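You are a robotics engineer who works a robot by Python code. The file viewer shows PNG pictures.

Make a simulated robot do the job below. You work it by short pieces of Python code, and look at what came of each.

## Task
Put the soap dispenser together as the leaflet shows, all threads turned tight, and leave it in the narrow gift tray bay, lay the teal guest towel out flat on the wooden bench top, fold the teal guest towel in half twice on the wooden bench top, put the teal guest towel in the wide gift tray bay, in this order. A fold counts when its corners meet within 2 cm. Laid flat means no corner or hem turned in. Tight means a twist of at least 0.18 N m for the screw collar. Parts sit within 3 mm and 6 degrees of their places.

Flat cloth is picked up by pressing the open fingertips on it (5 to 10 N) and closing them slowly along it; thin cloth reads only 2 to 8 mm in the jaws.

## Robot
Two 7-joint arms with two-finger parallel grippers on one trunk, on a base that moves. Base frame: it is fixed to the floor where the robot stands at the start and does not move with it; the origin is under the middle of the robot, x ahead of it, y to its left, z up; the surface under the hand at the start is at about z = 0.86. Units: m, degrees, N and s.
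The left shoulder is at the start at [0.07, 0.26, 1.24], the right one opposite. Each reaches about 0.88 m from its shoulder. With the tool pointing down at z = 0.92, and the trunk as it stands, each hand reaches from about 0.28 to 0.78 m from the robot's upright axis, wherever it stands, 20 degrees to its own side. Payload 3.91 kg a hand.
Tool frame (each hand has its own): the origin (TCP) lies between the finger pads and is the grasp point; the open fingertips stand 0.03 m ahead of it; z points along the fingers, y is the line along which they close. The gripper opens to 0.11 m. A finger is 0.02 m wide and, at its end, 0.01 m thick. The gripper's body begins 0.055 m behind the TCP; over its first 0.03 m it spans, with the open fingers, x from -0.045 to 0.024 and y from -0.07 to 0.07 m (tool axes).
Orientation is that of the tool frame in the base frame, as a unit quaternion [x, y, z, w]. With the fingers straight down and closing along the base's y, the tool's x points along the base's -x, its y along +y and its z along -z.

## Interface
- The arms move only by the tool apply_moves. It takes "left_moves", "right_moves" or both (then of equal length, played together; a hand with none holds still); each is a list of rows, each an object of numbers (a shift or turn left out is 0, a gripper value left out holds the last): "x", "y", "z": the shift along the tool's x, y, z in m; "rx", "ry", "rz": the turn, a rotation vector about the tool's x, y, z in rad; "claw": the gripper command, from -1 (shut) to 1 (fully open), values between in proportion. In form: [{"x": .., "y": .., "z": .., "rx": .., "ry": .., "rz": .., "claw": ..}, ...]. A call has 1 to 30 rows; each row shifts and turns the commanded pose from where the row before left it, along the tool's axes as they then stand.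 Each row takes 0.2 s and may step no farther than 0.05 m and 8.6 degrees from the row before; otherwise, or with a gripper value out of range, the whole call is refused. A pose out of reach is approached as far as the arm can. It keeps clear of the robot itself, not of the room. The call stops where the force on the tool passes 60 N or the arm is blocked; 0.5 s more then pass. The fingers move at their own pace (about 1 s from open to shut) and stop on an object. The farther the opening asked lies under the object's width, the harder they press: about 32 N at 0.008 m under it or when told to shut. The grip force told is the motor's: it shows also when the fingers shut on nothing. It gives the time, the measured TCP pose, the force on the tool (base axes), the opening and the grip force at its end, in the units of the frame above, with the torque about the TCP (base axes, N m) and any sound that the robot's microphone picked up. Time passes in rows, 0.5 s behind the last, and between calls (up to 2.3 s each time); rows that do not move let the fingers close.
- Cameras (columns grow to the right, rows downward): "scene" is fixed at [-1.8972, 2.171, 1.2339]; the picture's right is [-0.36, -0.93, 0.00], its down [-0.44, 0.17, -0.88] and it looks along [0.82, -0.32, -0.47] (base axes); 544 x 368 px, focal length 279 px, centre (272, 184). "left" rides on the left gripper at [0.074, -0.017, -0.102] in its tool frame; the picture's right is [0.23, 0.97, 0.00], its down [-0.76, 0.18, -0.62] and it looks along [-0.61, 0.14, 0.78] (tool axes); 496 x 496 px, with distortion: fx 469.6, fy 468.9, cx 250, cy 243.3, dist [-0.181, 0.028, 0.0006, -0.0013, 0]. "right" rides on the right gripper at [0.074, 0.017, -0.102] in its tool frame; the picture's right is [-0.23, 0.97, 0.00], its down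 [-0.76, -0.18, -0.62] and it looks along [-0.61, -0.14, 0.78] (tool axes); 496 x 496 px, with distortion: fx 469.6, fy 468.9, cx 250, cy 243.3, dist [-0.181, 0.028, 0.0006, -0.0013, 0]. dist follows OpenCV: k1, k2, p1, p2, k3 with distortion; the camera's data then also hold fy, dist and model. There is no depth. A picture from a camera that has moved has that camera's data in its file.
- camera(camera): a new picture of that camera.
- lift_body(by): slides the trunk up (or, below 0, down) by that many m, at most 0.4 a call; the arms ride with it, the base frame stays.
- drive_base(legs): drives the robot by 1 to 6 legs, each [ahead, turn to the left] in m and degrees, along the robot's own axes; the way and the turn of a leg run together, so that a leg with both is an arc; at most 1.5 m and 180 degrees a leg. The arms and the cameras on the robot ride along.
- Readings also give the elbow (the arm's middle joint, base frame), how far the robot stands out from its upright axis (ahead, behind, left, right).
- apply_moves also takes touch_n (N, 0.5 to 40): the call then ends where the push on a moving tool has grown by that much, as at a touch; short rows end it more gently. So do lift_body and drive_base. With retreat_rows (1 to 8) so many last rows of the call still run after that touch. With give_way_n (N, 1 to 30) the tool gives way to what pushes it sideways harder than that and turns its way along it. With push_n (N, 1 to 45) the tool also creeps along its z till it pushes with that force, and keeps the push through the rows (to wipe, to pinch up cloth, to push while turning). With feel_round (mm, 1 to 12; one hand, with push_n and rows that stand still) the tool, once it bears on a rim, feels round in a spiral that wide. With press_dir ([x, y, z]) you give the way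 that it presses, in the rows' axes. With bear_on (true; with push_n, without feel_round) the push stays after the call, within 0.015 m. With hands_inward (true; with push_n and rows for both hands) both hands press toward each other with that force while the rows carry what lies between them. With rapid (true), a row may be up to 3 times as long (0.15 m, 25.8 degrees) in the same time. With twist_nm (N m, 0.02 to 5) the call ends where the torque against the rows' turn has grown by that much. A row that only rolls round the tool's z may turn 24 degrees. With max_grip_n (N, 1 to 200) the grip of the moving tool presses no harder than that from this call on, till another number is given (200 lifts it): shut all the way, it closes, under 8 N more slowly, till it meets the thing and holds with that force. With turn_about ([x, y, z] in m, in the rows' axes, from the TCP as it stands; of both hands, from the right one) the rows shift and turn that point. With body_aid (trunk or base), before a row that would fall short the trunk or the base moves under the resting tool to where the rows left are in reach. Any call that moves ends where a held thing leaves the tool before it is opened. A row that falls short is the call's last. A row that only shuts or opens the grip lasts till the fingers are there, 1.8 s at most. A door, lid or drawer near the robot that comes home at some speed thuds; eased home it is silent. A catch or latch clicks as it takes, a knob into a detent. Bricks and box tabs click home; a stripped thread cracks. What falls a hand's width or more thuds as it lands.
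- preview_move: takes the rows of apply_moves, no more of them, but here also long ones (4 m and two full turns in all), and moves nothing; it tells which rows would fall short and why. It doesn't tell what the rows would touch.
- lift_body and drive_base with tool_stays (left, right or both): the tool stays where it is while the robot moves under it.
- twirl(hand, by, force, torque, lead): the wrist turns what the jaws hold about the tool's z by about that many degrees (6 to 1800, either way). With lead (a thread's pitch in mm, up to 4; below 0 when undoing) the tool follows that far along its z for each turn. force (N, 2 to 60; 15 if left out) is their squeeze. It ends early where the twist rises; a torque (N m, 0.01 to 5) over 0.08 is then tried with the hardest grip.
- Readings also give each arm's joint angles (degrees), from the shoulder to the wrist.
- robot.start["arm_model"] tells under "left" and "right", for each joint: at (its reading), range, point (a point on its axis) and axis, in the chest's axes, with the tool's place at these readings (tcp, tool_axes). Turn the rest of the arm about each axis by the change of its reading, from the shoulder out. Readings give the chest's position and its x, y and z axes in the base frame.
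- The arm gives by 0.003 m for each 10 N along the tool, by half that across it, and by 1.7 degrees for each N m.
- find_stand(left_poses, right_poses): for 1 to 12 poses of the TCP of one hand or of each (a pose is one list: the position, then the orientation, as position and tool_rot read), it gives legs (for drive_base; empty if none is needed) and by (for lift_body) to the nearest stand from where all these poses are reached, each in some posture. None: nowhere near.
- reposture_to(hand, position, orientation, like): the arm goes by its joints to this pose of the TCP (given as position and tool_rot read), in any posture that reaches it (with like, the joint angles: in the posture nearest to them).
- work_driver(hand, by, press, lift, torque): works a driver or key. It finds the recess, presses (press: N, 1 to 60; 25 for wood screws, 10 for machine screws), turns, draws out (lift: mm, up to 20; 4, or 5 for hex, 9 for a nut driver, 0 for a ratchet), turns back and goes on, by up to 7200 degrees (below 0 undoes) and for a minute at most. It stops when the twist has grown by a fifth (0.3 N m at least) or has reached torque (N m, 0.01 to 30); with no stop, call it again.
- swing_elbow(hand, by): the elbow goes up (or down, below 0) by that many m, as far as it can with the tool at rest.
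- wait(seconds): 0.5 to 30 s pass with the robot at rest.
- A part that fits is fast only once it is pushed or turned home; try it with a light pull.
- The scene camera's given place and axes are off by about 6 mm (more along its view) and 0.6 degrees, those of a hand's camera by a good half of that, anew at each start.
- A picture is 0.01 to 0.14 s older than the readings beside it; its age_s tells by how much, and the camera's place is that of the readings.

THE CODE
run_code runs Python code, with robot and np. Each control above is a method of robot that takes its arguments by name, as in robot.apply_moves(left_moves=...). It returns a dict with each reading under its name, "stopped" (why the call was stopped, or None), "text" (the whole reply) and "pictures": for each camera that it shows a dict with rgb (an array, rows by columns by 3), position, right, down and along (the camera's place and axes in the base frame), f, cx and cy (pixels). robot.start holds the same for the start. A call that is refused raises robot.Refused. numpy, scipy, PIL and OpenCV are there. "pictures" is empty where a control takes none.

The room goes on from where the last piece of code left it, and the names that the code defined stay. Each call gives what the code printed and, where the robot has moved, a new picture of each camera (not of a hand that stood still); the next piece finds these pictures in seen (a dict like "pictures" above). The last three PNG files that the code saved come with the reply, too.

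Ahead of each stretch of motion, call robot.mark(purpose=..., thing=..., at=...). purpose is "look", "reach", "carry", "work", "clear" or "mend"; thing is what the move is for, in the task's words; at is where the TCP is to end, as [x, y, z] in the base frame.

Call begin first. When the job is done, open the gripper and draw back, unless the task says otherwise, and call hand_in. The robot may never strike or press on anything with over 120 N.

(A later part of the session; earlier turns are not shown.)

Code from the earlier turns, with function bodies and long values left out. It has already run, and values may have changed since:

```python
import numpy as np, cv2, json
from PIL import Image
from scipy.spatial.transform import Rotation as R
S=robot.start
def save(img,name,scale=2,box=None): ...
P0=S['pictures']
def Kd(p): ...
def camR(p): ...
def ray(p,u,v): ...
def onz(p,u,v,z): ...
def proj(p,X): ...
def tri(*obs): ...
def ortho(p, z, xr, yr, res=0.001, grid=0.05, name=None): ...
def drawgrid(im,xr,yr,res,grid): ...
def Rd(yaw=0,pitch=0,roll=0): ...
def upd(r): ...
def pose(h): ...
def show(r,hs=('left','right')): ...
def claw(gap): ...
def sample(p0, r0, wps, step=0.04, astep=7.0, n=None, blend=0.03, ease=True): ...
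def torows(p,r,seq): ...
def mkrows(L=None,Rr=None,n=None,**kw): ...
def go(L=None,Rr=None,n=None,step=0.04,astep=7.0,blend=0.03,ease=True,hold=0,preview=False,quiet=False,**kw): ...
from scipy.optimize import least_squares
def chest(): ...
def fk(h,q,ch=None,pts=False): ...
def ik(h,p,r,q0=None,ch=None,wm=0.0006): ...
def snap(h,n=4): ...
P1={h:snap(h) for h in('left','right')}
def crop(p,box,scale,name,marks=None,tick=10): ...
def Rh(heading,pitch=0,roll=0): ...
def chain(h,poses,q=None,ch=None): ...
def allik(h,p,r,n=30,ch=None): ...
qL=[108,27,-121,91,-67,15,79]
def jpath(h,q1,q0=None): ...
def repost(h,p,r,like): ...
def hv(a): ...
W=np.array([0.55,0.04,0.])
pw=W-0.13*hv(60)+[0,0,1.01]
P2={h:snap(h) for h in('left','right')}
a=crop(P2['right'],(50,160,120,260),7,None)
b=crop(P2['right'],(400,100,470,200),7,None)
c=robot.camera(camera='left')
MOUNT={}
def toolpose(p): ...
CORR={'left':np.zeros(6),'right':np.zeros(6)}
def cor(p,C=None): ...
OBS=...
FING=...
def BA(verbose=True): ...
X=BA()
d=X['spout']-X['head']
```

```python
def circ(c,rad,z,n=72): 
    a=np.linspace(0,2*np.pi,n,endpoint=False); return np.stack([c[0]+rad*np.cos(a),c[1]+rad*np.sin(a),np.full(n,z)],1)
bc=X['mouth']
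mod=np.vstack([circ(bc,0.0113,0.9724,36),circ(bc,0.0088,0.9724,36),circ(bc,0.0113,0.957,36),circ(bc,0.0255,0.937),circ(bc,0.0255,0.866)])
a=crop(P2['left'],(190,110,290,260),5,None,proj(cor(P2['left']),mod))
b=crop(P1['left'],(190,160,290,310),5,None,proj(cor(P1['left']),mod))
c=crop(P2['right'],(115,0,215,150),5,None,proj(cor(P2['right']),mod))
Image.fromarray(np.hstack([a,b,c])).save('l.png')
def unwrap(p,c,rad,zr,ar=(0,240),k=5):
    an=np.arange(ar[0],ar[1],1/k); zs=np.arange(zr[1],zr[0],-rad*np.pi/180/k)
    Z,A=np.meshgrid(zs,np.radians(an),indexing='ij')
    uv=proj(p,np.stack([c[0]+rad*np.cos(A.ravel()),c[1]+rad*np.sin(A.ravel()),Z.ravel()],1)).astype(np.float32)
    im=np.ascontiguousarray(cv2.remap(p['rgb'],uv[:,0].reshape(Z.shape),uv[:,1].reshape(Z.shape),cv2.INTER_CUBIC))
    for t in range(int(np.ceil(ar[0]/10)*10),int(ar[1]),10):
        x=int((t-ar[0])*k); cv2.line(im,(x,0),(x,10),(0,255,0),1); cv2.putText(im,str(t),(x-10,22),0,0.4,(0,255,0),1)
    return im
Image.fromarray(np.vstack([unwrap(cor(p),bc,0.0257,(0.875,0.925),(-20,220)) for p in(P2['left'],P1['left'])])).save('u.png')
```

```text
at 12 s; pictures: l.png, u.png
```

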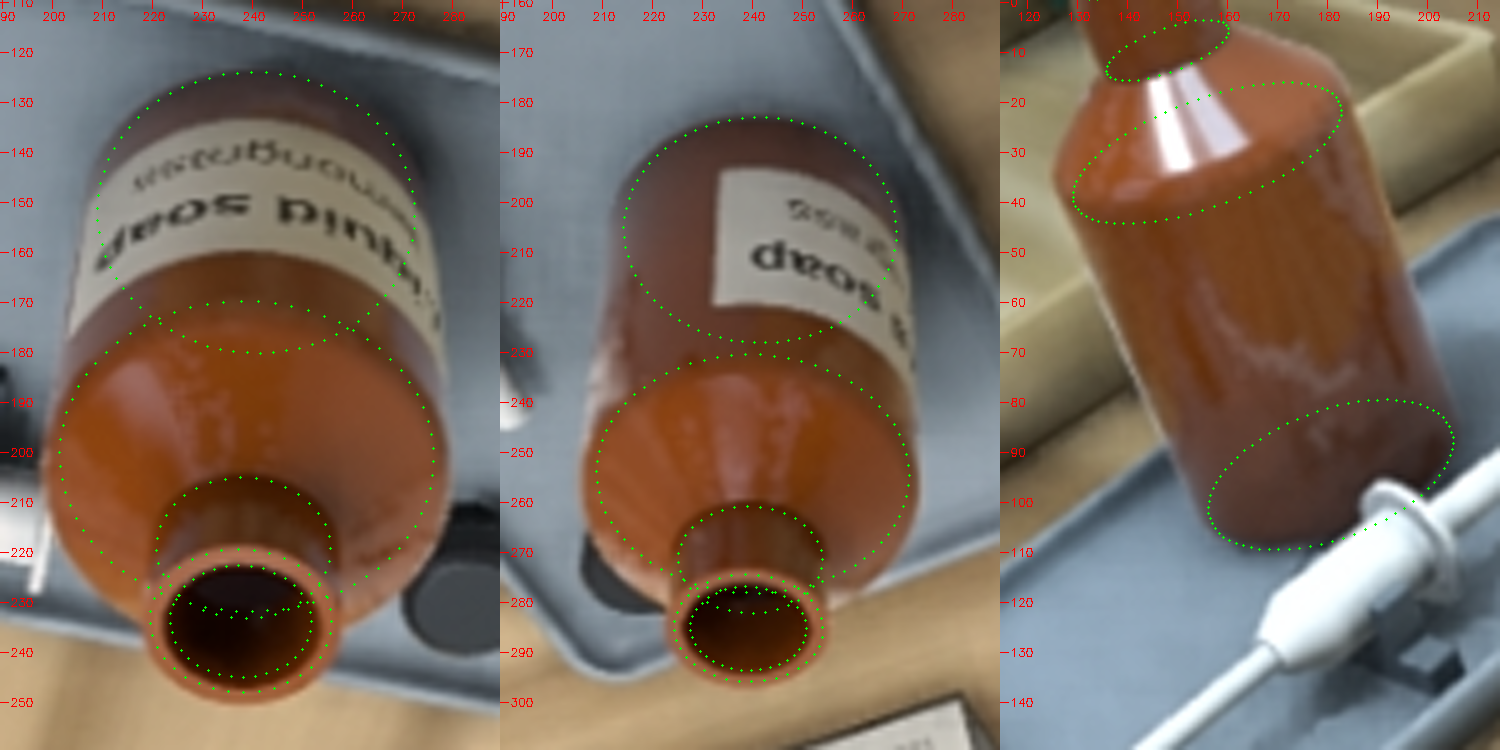

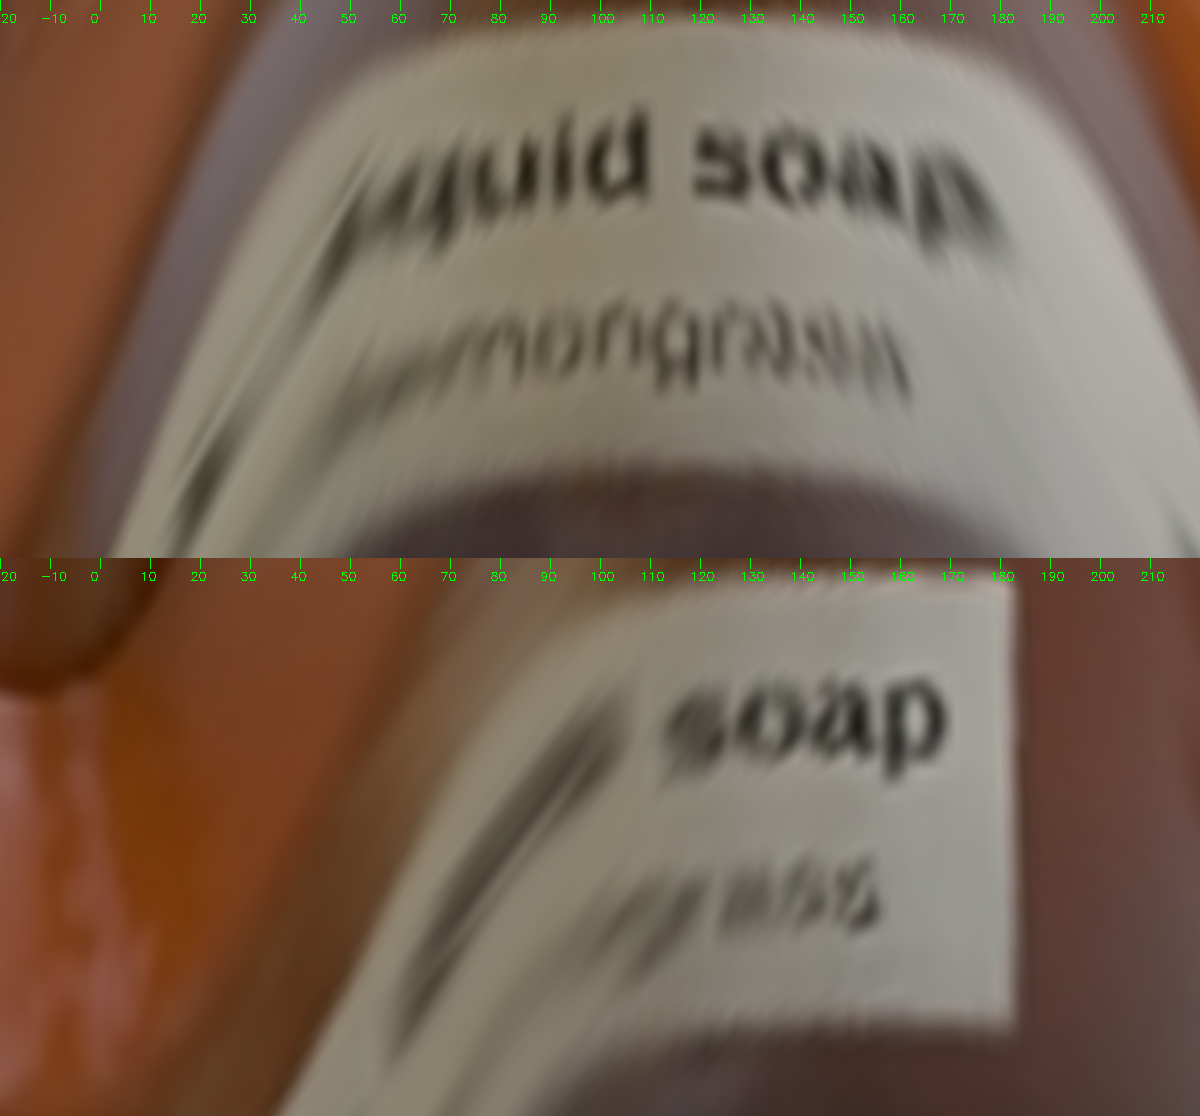

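```python
def snap(h,n=3):
    ps=[robot.camera(camera=h)['pictures'][h] for i in range(n)]
    p=dict(ps[-1]); p['rgb']=np.mean([q['rgb'].astype(float) for q in ps],0).round().astype(np.uint8); p['h']=h; return p
def grip(h,gap=0.0,**kw):
    r=upd(robot.apply_moves(**{h+'_moves':[dict(claw=claw(gap))]},**kw)); show(r,[h]); return r
Image.fromarray(np.vstack([unwrap(cor(p),bc,0.0280,(0.872,0.925),(0,210),4) for p in(P2['left'],P1['left'])])).save('u.png')
g=np.array([bc[0],bc[1],0.990])
robot.mark(purpose='reach',thing='soap dispenser bottle',at=g.tolist())
r=go([(g+[0,0,0.05],Rd(-74),0.055),(g,Rd(-74),0.05)],step=0.035)
P3={'left':snap('left')}
crop(P3['left'],(120,120,380,340),4,'l.png',proj(cor(P3['left']),np.vstack([circ(bc,0.012,0.9724,36),circ(bc,0.0095,0.9724,36)])))
```

```text
t 13.3 stopped: None
  left [0.57   0.2557 0.9925] ypr [-73.9   0.3  -0.2] F [-0.7, 0.4, -0.1] T [0.0, -0.02, 0.03] gap 0.05 gf 0.1 q [110.5, 26.5, -125.2, 92.1, -63.4, 17.6, 80.0]
at 13 s; pictures: scene, left, u.png, l.png
```

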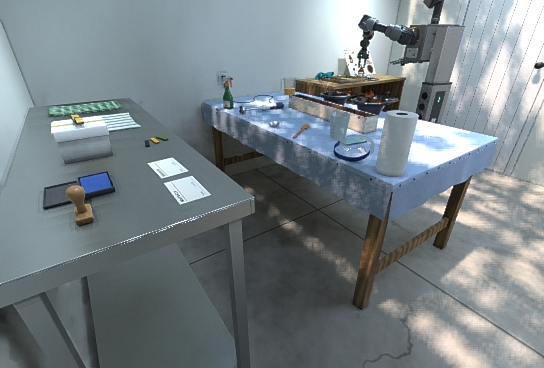

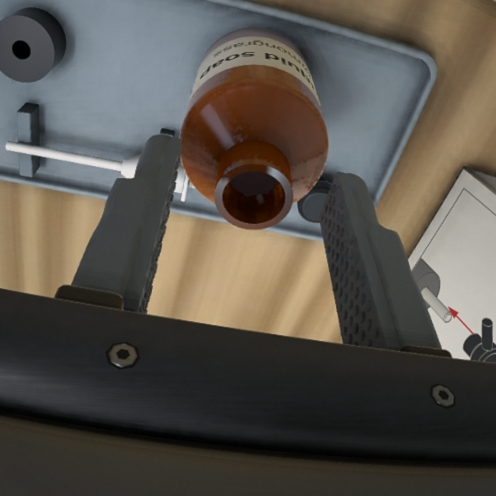

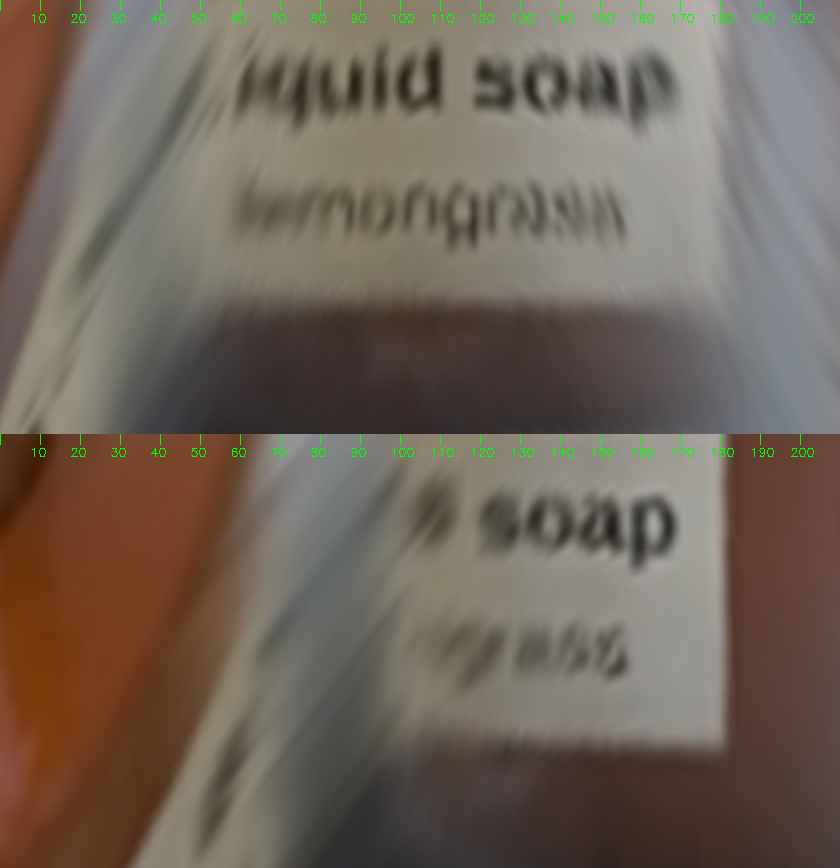

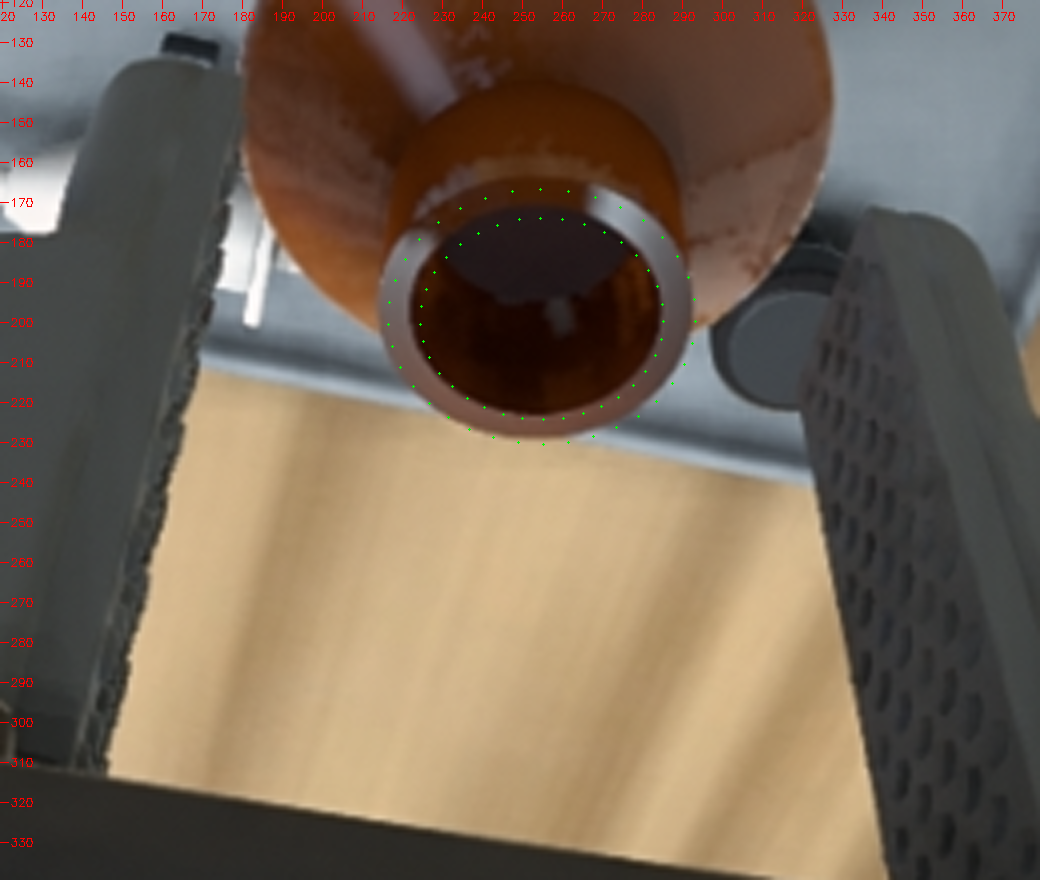

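```python
print(toolpose(P3['left'])[0],pose('left')[0])
r=grip('left',0.0,max_grip_n=25)
p,rr=pose('left'); z0=p[2]
if 0.019<r['left_finger_gap']<0.026:
    off=rr.inv().apply(np.array([bc[0],bc[1],p[2]])-p); off[1]=0; print('bottle off',off)
    tgt=W+[0,0,z0+0.006]-Rd(-120).apply(off)
    robot.mark(purpose='carry',thing='soap dispenser bottle',at=(tgt-[0,0,0.01]).tolist())
    r=go([(p+[0,0,0.055],None),(tgt+[0,0,0.05],Rd(-120)),(tgt,None)],step=0.035,blend=0.02)
    p,rr=pose('left')
    r=go([(p-[0,0,0.018],None)],n=5,ease=False,touch_n=3)
    print(r['text'][:200])
```

```text
[0.56916113 0.25441639 0.99133901] [0.57   0.2557 0.9925]
t 14.6 stopped: None
  left [0.5701 0.2557 0.9921] ypr [-73.9   0.2  -0.3] F [-0.4, 0.1, -0.2] T [-0.04, 0.01, 0.02] gap 0.0246 gf 21.1 q [110.4, 26.5, -125.2, 92.1, -63.4, 17.6, 80.0]
bottle off [-2.35541506e-03  0.00000000e+00  1.15039526e-05]
t 17.4 stopped: stopped in row 11 (left hand): the held thing left the tool; the commanded pose is now the measured one
  left [0.5496 0.036  1.0035] ypr [-1.204e+02 -1.000e-01  1.000e-01] F [0.6, -0.4, -0.1] T [0.0, -0.01, 0.01] gap 0.0 gf 1.6 q [111.6, -0.9, -123.0, 85.1, -58.3, 23.9, 56.3]
t 18.6 stopped: stopped in row 3 (left hand): the force on the tool changed by as much as was asked; the commanded pose now lies on the row's line, as far along as the tool got
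  left [0.5508 0.0381 0.9977] ypr [-1.204e+02 -1.000e-01  1.000e-01] F [-0.3, 0.2, -0.1] T [-0.02, -0.01, 0.0] gap 0.0 gf 25.5 q [110.9, -1.0, -123.1, 84.8, -58.2, 23.4, 56.1]
clock: 18.6
left_position: [0.5508, 0.0381, 0.9977]
left_tool_rot: [0.868, 0.497, 0.001, 0.0]
left_ft_force: [-0.3, 0.2, -0.1]
left_torque: [-0.02, -0.01, 0.0]
left_finger_gap: 0.0
left_gripper_force:
at 19 s; pictures: scene, left
```

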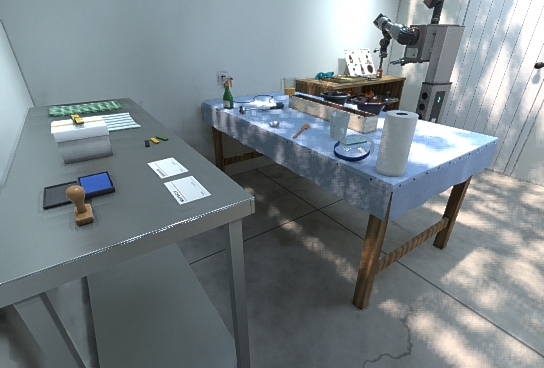

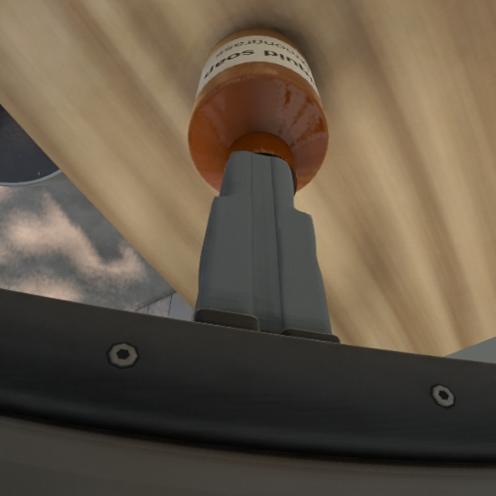

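```python
print(r['text'])
P4={h:snap(h) for h in('left','right')}
crop(P4['right'],(100,0,420,260),3.6,'r.png',tick=20);crop(P4['left'],(150,0,380,250),4,'l.png')
```

```text
clock: 18.6
left_position: [0.5508, 0.0381, 0.9977]
left_tool_rot: [0.868, 0.497, 0.001, 0.0]
left_ft_force: [-0.3, 0.2, -0.1]
left_torque: [-0.02, -0.01, 0.0]
left_finger_gap: 0.0
left_gripper_force: 25.5
left_joint angles: [110.9, -1.0, -123.1, 84.8, -58.2, 23.4, 56.1]
left_elbow: [0.4306, 0.2284, 1.3586]
right_position: [0.4846, -0.0729, 1.0109]
right_tool_rot: [0.672, 0.39, 0.545, -0.315]
right_ft_force: [0.2, 0.2, -0.3]
right_torque: [-0.03, 0.01, -0.02]
right_finger_gap: 0.11
right_gripper_force: 0.0
right_joint angles: [47.1, 48.2, -73.0, 125.5, -6.2, -17.7, -120.1]
right_elbow: [0.2775, -0.5227, 1.0582]
left joints allow a turn about the tool's z of: [240.0, -120.0]
trunk travel left (down, up): [-0.75, 0.19]
robot x, y, heading: [0.0001, 0.0027, 0.1]
stands out: [0.611, 0.284, 0.327, 0.596]
chest position: [0.0006, -0.0008, 1.2396]
chest axes: [[1.0, 0.0, -0.0002], [0.0, 1.0, 0.0001], [0.0002, -0.0001, 1.0]]
stopped in row 3 (left hand): the force on the tool changed by as much as was asked; the commanded pose now lies on the row's line, as far along as the tool got
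at 19 s; pictures: r.png, l.png
```

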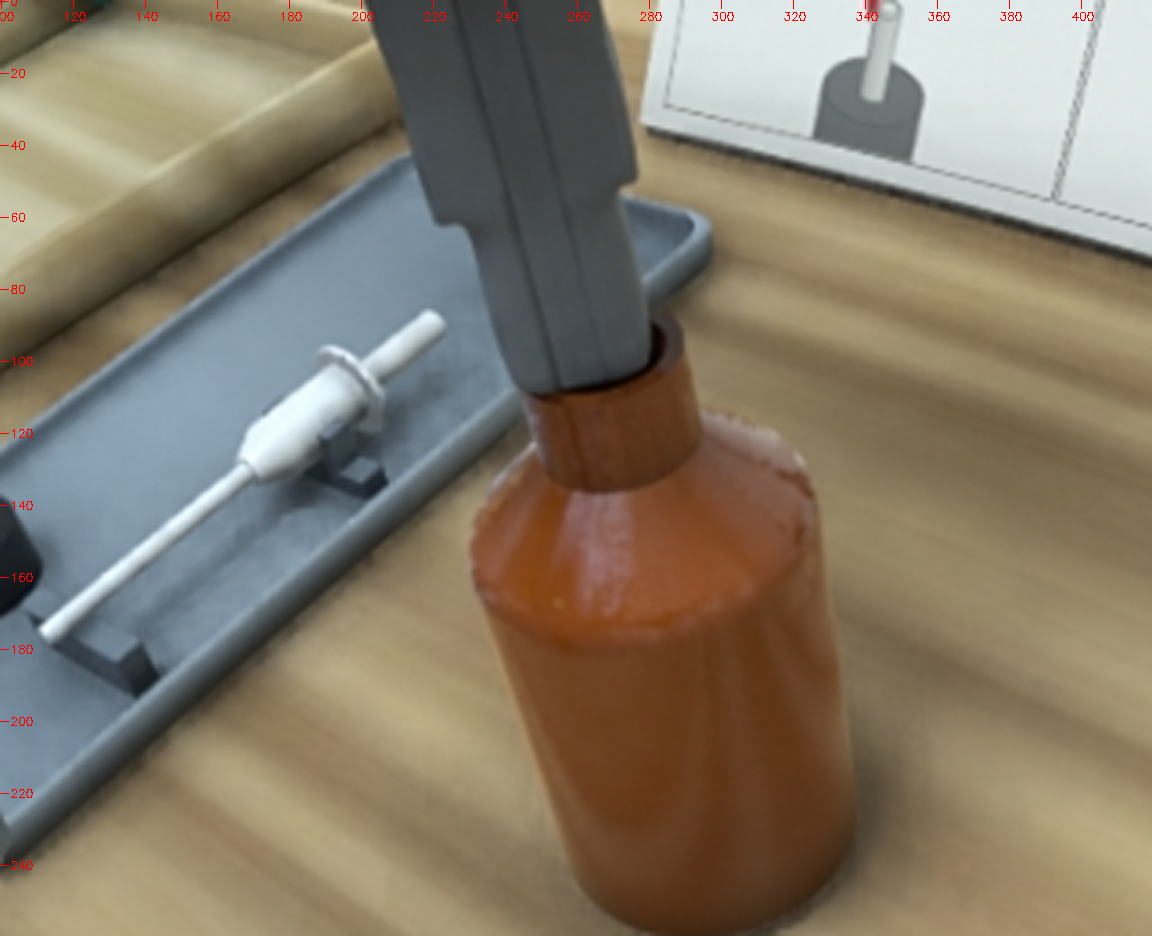

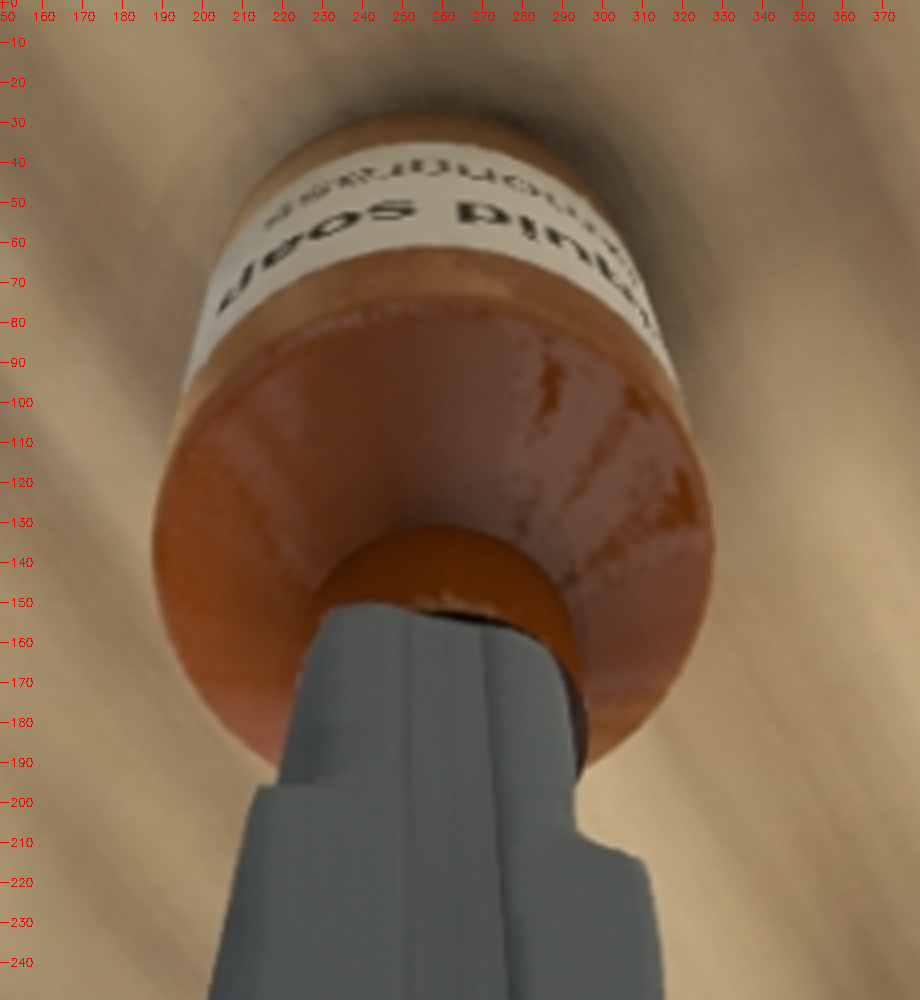

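```python
print('flange',tri((cor(P1['left']),176,221),(cor(P2['right']),196.5,107.5),(cor(P0['right']),478.3,85.5)))
ax=(X['stem']-X['tip']); ax[2]=0; ax/=np.linalg.norm(ax)
Rp=Rh(15.6,-15)
gp=X['stem']-0.0105*ax
zt=Rp.apply([0,0,1]); tcp_p=gp-0.0185*zt
print(tcp_p)
p,rr=pose('left')
Lw=[(p+[0,0,0.035],None,0.0),([0.59,0.16,1.0],Rh(30,-8),0.018),(tcp_p-0.03*zt,Rp,0.018)]
r=go(Lw,preview=True)
if 'every row' in r['text']:
    robot.mark(purpose='reach',thing='soap dispenser pump',at=tcp_p.tolist())
    r=go(Lw,step=0.035)
    P5={h:snap(h) for h in('left','right')}
    crop(P5['right'],(100,0,420,260),3.6,'r.png',tick=20)
    crop(P5['left'],(130,0,380,260),4,'l.png',proj(cor(P5['left']),[X['stem'],X['cone'],X['head'],gp]))
```

```text
flange (array([0.5638049 , 0.19307999, 0.88170393]), [0.0004, 0.001, 0.0013])
[0.58731931 0.19911934 0.89922243]
9 rows: every row is in reach
t 20.9 stopped: None
  left [0.5957 0.1991 0.9301] ypr [-164.2   14.9    0. ] F [-0.2, 0.4, -0.3] T [0.0, 0.0, -0.03] gap 0.0179 gf 0.1 q [99.3, 11.3, -129.2, 63.1, -65.4, 38.4, -22.1]
at 21 s; pictures: scene, left, r.png, l.png
```

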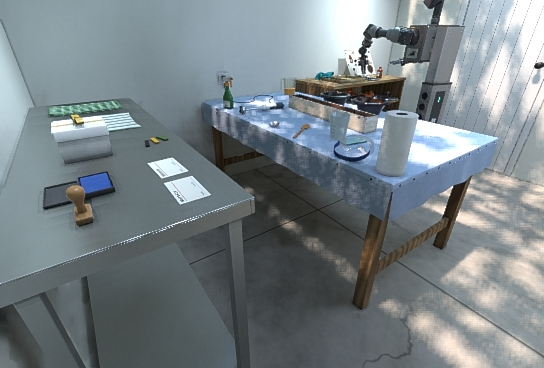

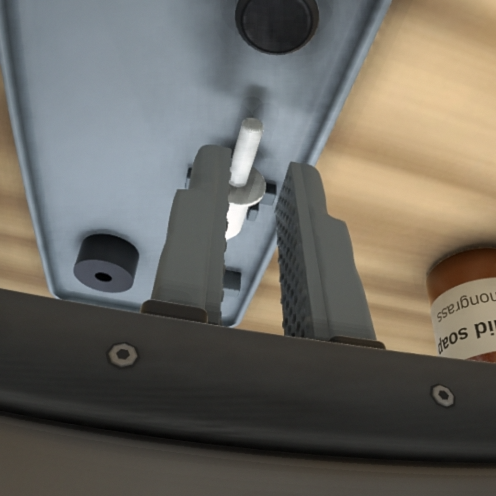

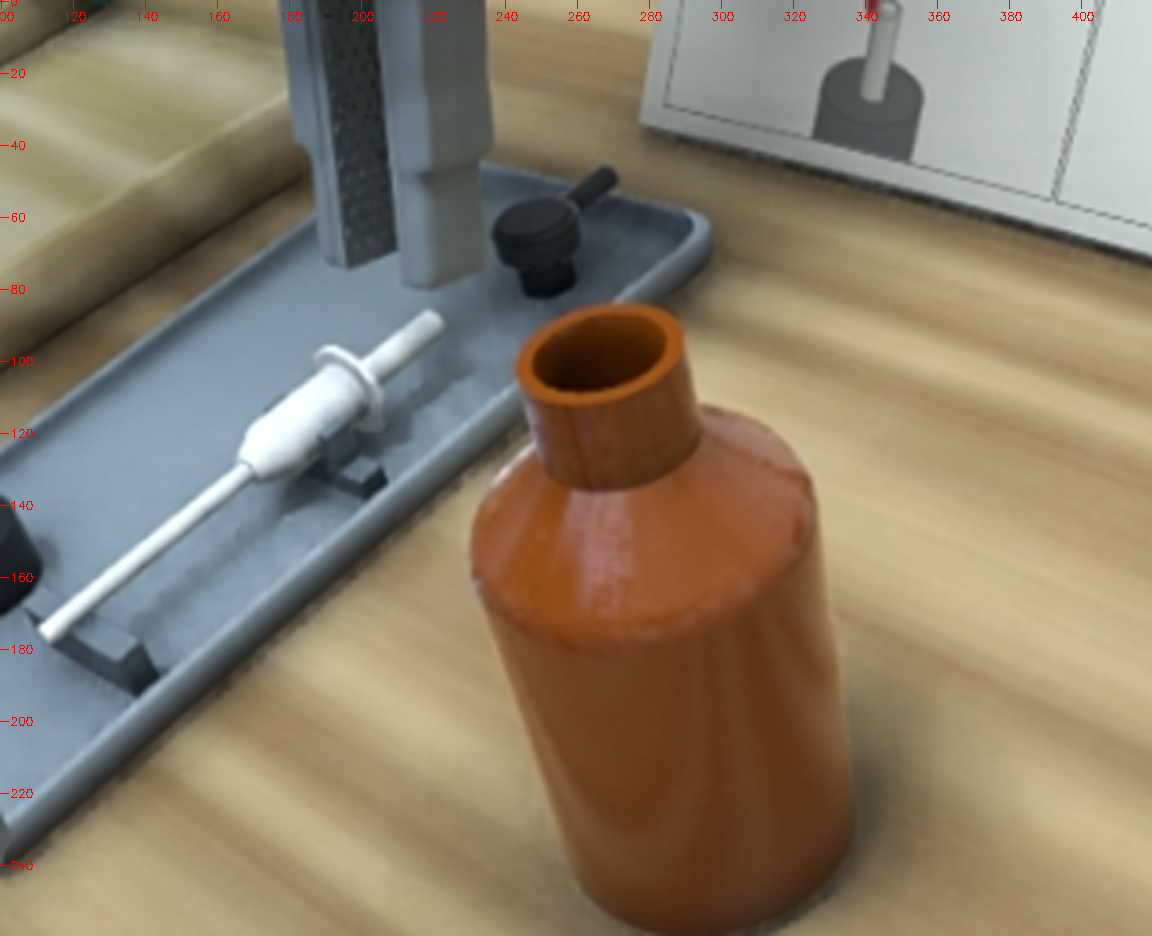

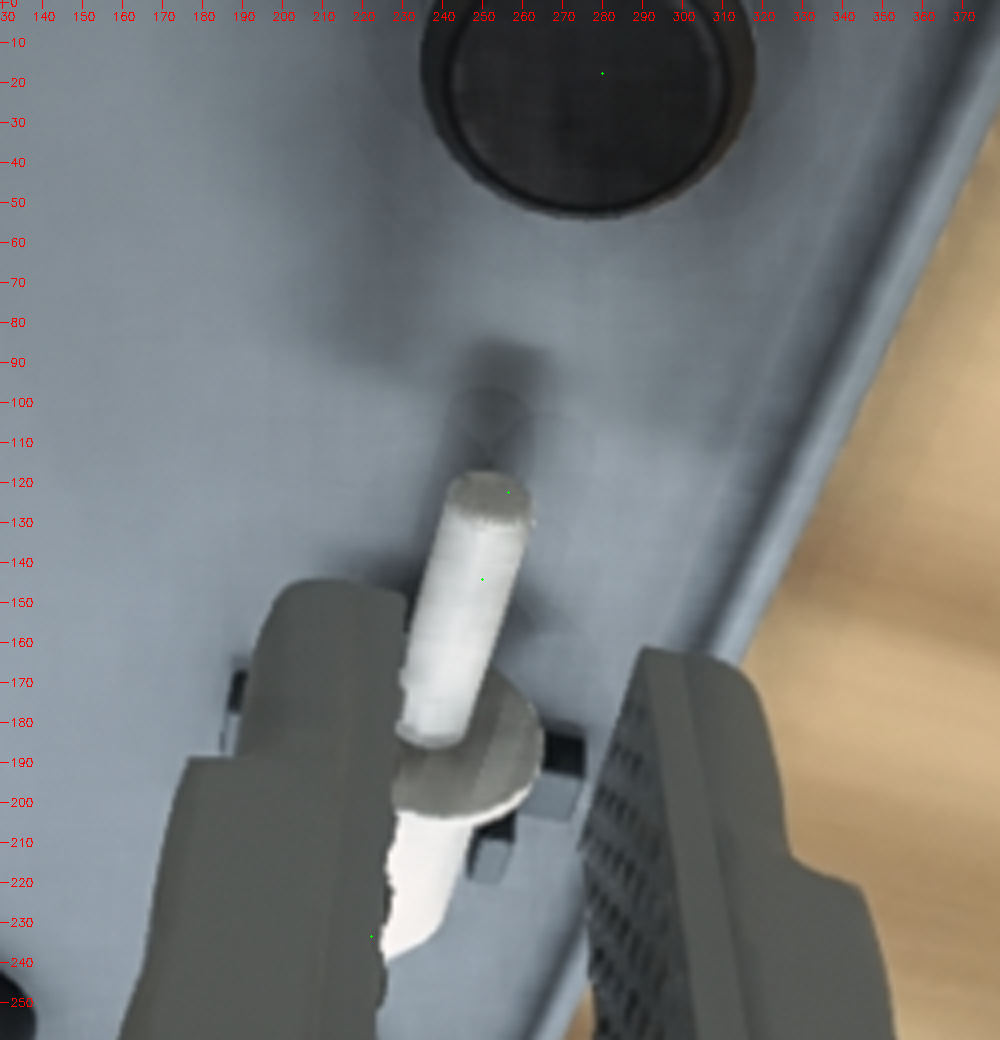

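```python
def mountstat(P):
    for h in P:
        p,r=pose(h); print(h,np.round(r.inv().apply(P[h]['position']-p),4),np.round(np.degrees((r.inv()*R.from_matrix(camR(P[h]))*MOUNT[h][1].inv()).as_rotvec()),2))
mountstat(P5)
w=upd(robot.preview_move(left_moves=[dict(x=0.0)])); print(w.keys())
crop(P5['left'],(60,220,150,310),8,'l.png')
OBS['mouth'].append((P3['left'],253.5,196.5))
OBS['stem'].append((P5['left'],251.5,123.5))
OBS['collar']+= [(P5['left'],103.5,277),(P3['left'],21.5,49.5)]
OBS['head'].append((P5['left'],276.7,19))
OBS['tip'].append((P3['left'],6,147))
X=BA()
tp,tr=toolpose(P5['left'])
for nm,u,v in(('end',251.5,123.5),('root',238.7,181)):
    q=onz(cor(P5['left']),u,v,0.8814); print(nm,q,tr.inv().apply(q-tp))
print('mouth now',onz(cor(P5['right']),266.2,98,0.9684))
```

```text
left [ 0.0733 -0.0179 -0.1026] [-0.15 -0.1   0.07]
right [ 0.073   0.0177 -0.1018] [-0.09  0.14 -0.1 ]
dict_keys(['stopped', 'text', 'every row is in reach', 'pictures'])
left [-1.3 -1.3 -4.8] [-0.18 -0.11 -0.01]
right [-0.2 -0.6 -0.7] [-0.06 -0.16 -0.06]
finger [0.0097 0.0003 0.028 ] rms 0.7558392636744238
mouth [0.5696 0.2538 0.9727] [[0.4, 0.0], [-0.1, -0.1], [-1.1, -1.1], [0.2, 0.4]]
collar [0.4626 0.2223 0.8829] [[0.4, 0.0], [-0.1, -0.3], [-0.3, -0.4], [-0.0, -1.9], [-0.6, 1.0]]
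tip [0.4679 0.1664 0.8819] [[-0.1, -0.2], [0.1, -0.4], [-0.3, -0.1], [0.2, 0.4]]
stem [0.592  0.2015 0.8817] [[0.4, 0.3], [0.4, -0.2], [0.6, -1.3], [-1.0, -0.0], [1.4, -0.1]]
cone [0.5289 0.1836 0.8815] [[0.7, 0.4], [-0.1, -1.4], [-0.1, 0.3], [0.2, 0.8]]
head [0.6318 0.2153 0.8856] [[0.5, 0.8], [-0.7, -0.1], [-0.4, 0.2], [0.1, -0.1]]
spout [0.6629 0.2264 0.8806] [[0.2, 0.3], [-0.1, -0.0], [0.1, 0.2]]
leaf [0.7014 0.2709 0.8651] [[0.1, 0.6], [-0.1, 0.1], [-0.2, -0.3], [-0.0, 0.1]]
leafin [0.7061 0.2632 0.8718] [[-0.8, 0.4], [0.2, 0.1], [0.2, -0.3], [-0.1, 0.2]]
end [0.59145388 0.20177565 0.8814    ] [ 0.01069349 -0.0030606   0.04807647]
root [0.56322433 0.19223618 0.8814    ] [-0.01805593 -0.00154075  0.05576216]
mouth now [0.55179242 0.03402818 0.9684    ]
at 21 s; pictures: scene, l.png
```

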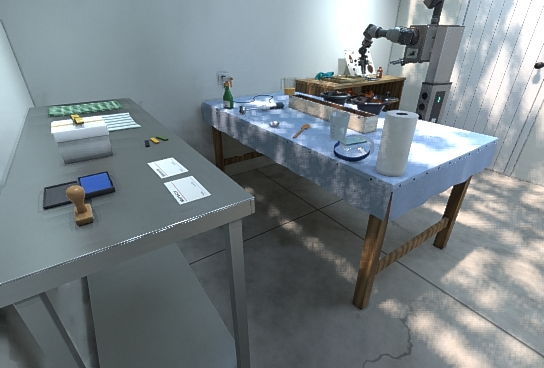

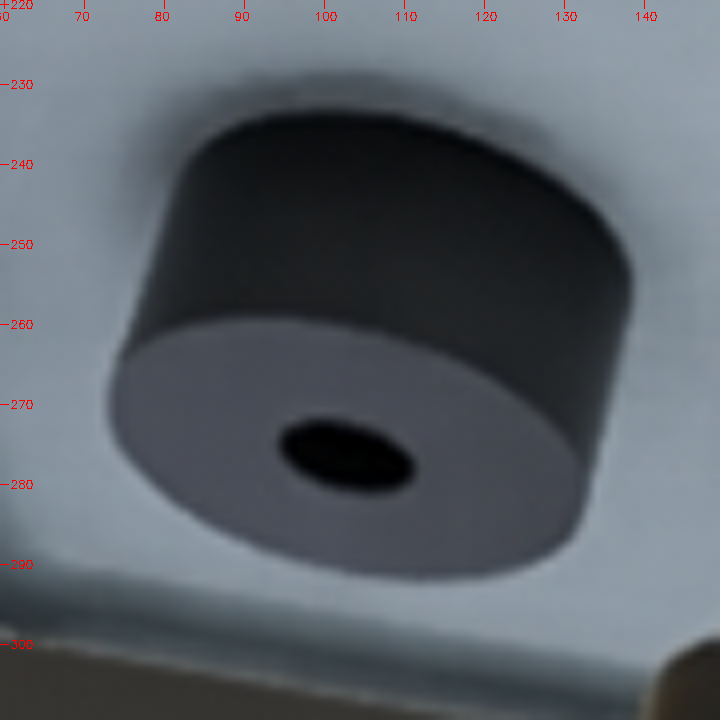

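```python
p,rr=pose('left')
r=go([(p+rr.apply([-0.0005,-0.0023,0.0325]),None)],n=3)
r=grip('left',0.0,max_grip_n=200)
P6={h:snap(h) for h in('left','right')}
crop(P6['right'],(100,20,300,200),5,'r.png');crop(P6['left'],(170,80,350,260),4,'l.png')
```

```text
t 22.0 stopped: None
  left [0.5855 0.2003 0.896 ] ypr [-164.2   14.7    0. ] F [1.5, 0.1, 0.5] T [0.04, -0.03, -0.02] gap 0.0179 gf 0.0 q [96.0, 12.4, -128.1, 65.1, -63.4, 34.2, -20.2]
t 22.7 stopped: None
  left [0.5852 0.2006 0.896 ] ypr [-164.2   14.7    0. ] F [0.0, 0.0, 0.2] T [-0.01, 0.0, 0.01] gap 0.0068 gf 31.7 q [96.0, 12.5, -128.1, 65.2, -63.4, 34.1, -20.2]
at 23 s; pictures: scene, left, r.png, l.png
```

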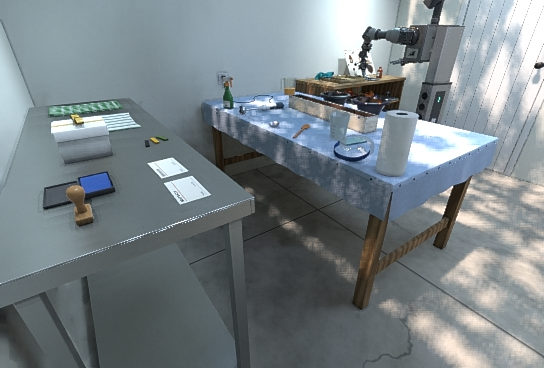

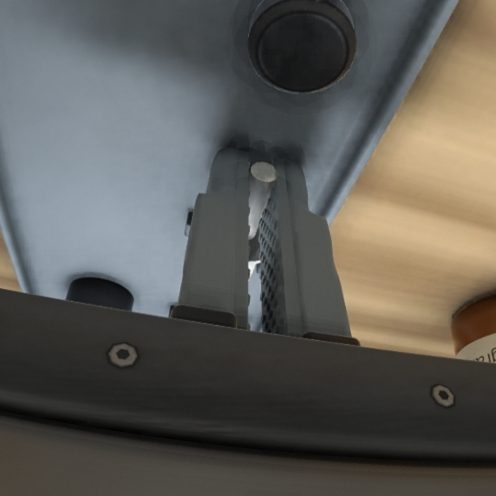

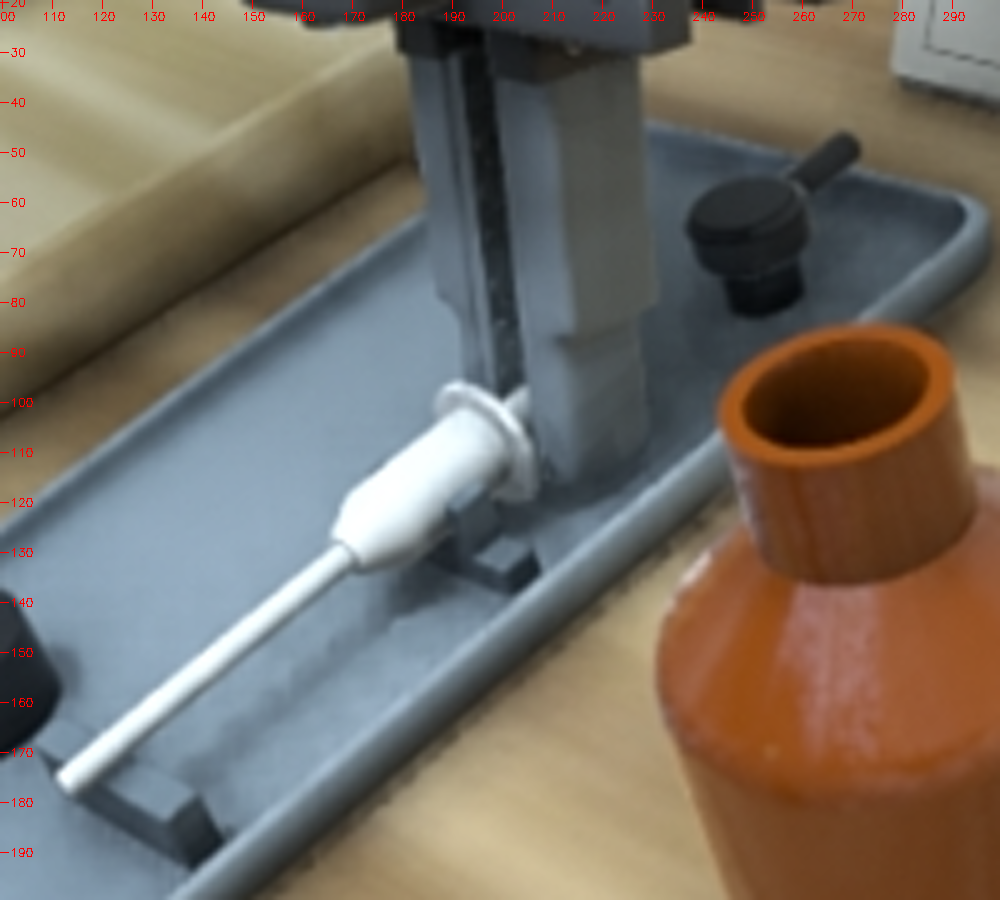

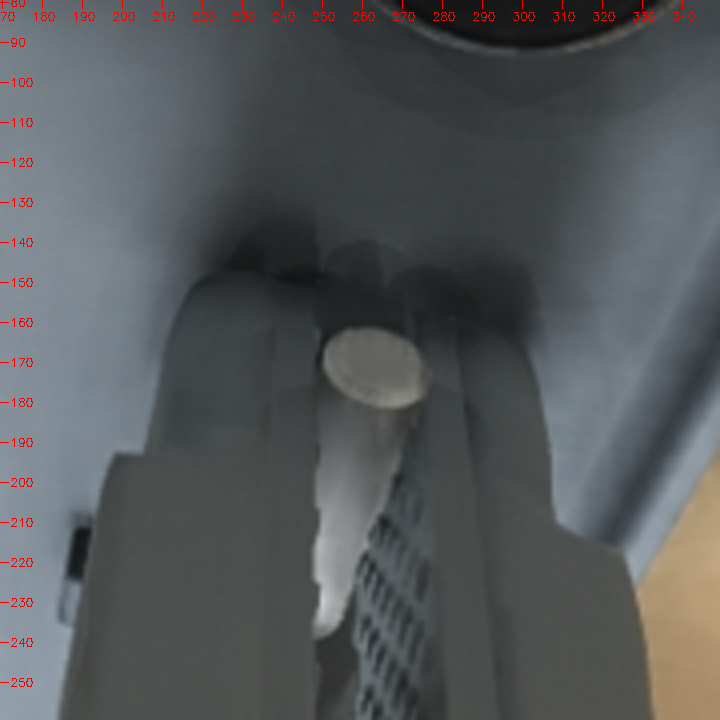

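```python
p,rr=pose('left')
tip_t=rr.inv().apply(X['tip']-p); ax_t=rr.inv().apply(ax); print(tip_t,ax_t)
M=np.array([0.5518,0.0340,0.9684])
def align(Rt,a_t,a_w):
    v=Rt.apply(a_t); c=np.cross(v,a_w); s=np.linalg.norm(c)
    return R.from_rotvec(c/s*np.arctan2(s,v@a_w))*Rt if s>1e-9 else Rt
Rin=align(Rh(-40,75),ax_t,np.array([0,0,1.]))
pin=M+[0,0,0.012]-Rin.apply(tip_t); print(pin)
Lw=[(p+[0,0,0.05],None),([0.575,0.14,1.07],Rh(-12,25)),(pin+[0,0.012,0.018],Rh(-38,70)),(pin,Rin)]
for q,s,_ in sample(p,rr,Lw,step=0.035): print(np.round(q,3),np.round(q+s.apply(tip_t),3))
r=go(Lw,step=0.035,preview=True)
```

```text
[-0.11458812  0.00102357  0.04478639] [ 0.96706572  0.00332322 -0.25450511]
[0.54188092 0.04418958 1.10260921]
[0.585 0.201 0.915] [0.468 0.166 0.901]
[0.585 0.199 0.945] [0.467 0.165 0.93 ]
[0.584 0.191 0.965] [0.466 0.166 0.938]
[0.582 0.183 0.982] [0.467 0.165 0.944]
[0.581 0.174 1.   ] [0.469 0.164 0.95 ]
[0.579 0.166 1.017] [0.472 0.163 0.957]
[0.578 0.157 1.035] [0.477 0.161 0.964]
[0.576 0.149 1.052] [0.484 0.159 0.972]
[0.574 0.139 1.066] [0.49  0.156 0.977]
[0.571 0.129 1.076] [0.497 0.146 0.979]
[0.566 0.118 1.083] [0.503 0.135 0.979]
[0.562 0.107 1.09 ] [0.51  0.122 0.979]
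[0.558 0.096 1.097] [0.517 0.109 0.981]
[0.553 0.085 1.103] [0.524 0.095 0.984]
[0.549 0.074 1.11 ] [0.532 0.08  0.988]
[0.545 0.063 1.116] [0.539 0.064 0.994]
[0.542 0.051 1.112] [0.547 0.045 0.99 ]
[0.542 0.044 1.103] [0.552 0.034 0.98 ]
18 rows: every row is in reach
at 23 s; pictures: scene
```

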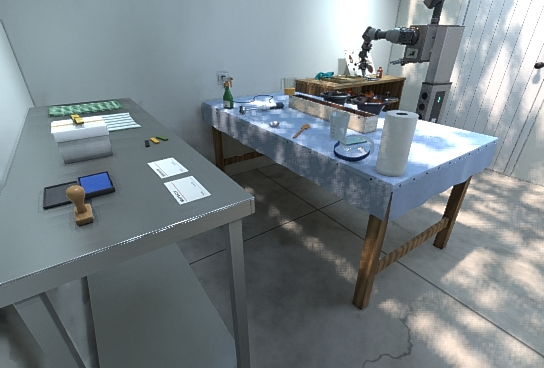

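```python
robot.mark(purpose='carry',thing='soap dispenser pump',at=(pin-[0,0,0.11]).tolist())
r=go(Lw,step=0.035); print(r['left_elbow'])
P7={h:snap(h) for h in('left','right')}
p,rr=pose('left'); tipw=p+rr.apply(tip_t); print('tip',tipw,'axis',rr.apply(ax_t))
crop(P7['right'],(190,0,350,150),6,'r.png',proj(cor(P7['right']),[tipw+k*0.005*rr.apply(ax_t) for k in range(12)]+[M+[0,0,0.004*k] for k in range(4)]))
```

```text
t 26.9 stopped: None
  left [0.542  0.0437 1.1071] ypr [141.6 -75.2   1.9] F [-0.4, 0.7, 0.3] T [0.02, 0.02, 0.06] gap 0.0068 gf 32.2 q [86.3, 37.8, -102.9, 129.4, 1.3, -51.7, -90.2]
[0.3862, 0.4688, 1.2091]
tip [0.55140038 0.03305255 0.98488883] axis [0.00392791 0.00343974 0.99998637]
at 27 s; pictures: scene, left, r.png
```

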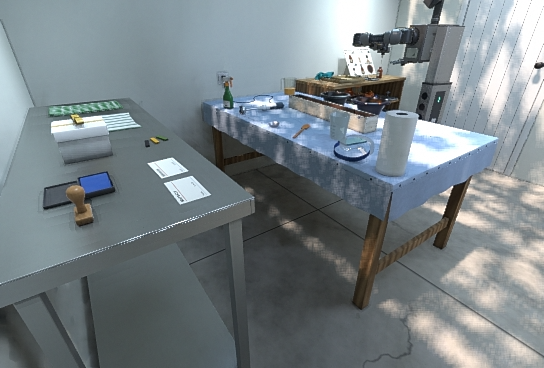

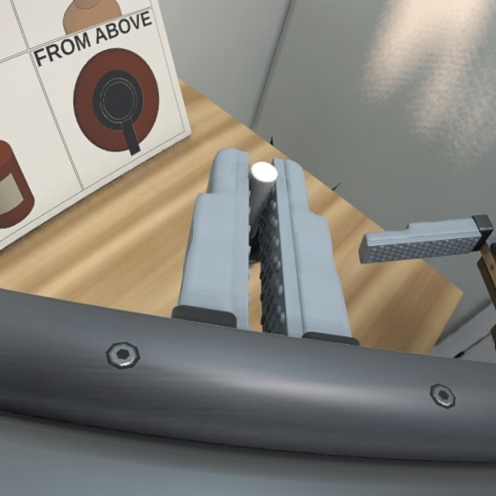

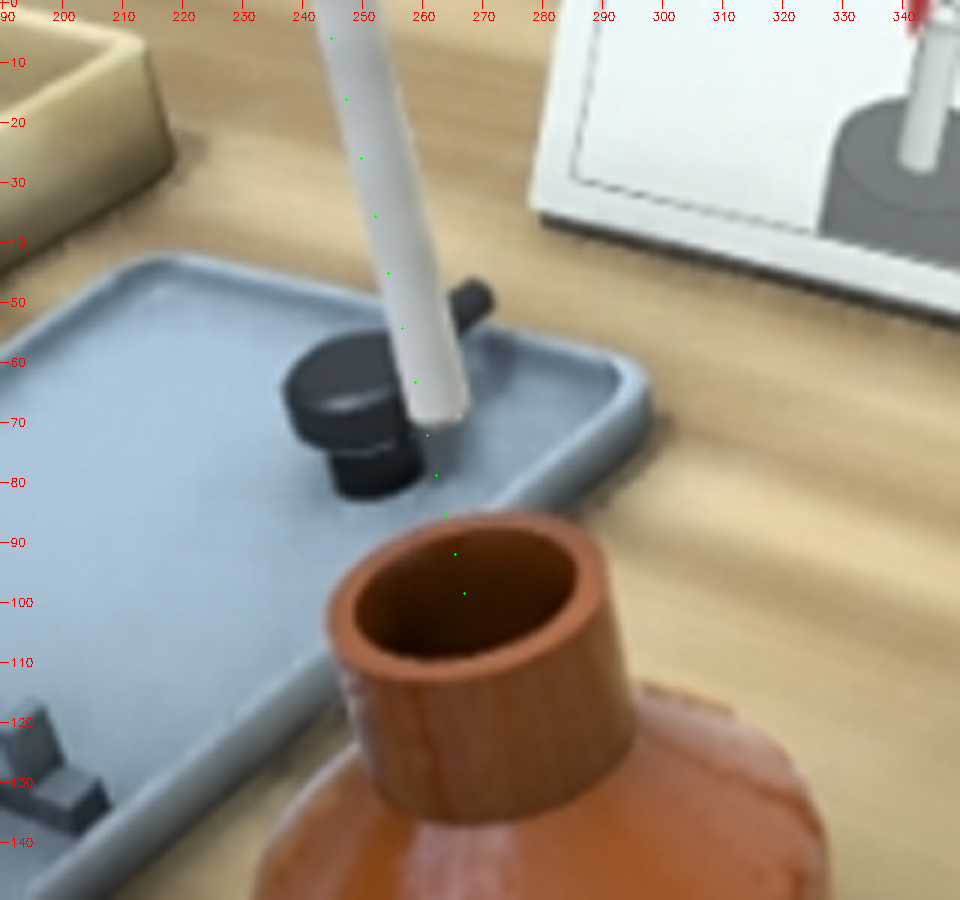

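```python
def bmod(c,zm): return np.vstack([circ(c,0.012,zm,36),circ(c,0.0095,zm,36),circ(c,0.012,zm-0.0158,36),circ(c,0.0277,zm-0.0345),circ(c,0.0277,zm-0.104)])
a=crop(P4['left'],(175,10,345,210),4,None,proj(cor(P4['left']),bmod(M,0.9684)))
b=crop(P3['left'],(170,20,340,220),4,None,proj(cor(P3['left']),bmod(X['mouth'],0.9727)))
Image.fromarray(np.hstack([a,b])).save('l.png')
crop(P7['right'],(210,70,360,280),4,'r.png',proj(cor(P7['right']),bmod(M,0.9684)))
```

```text
at 27 s; pictures: l.png, r.png
```

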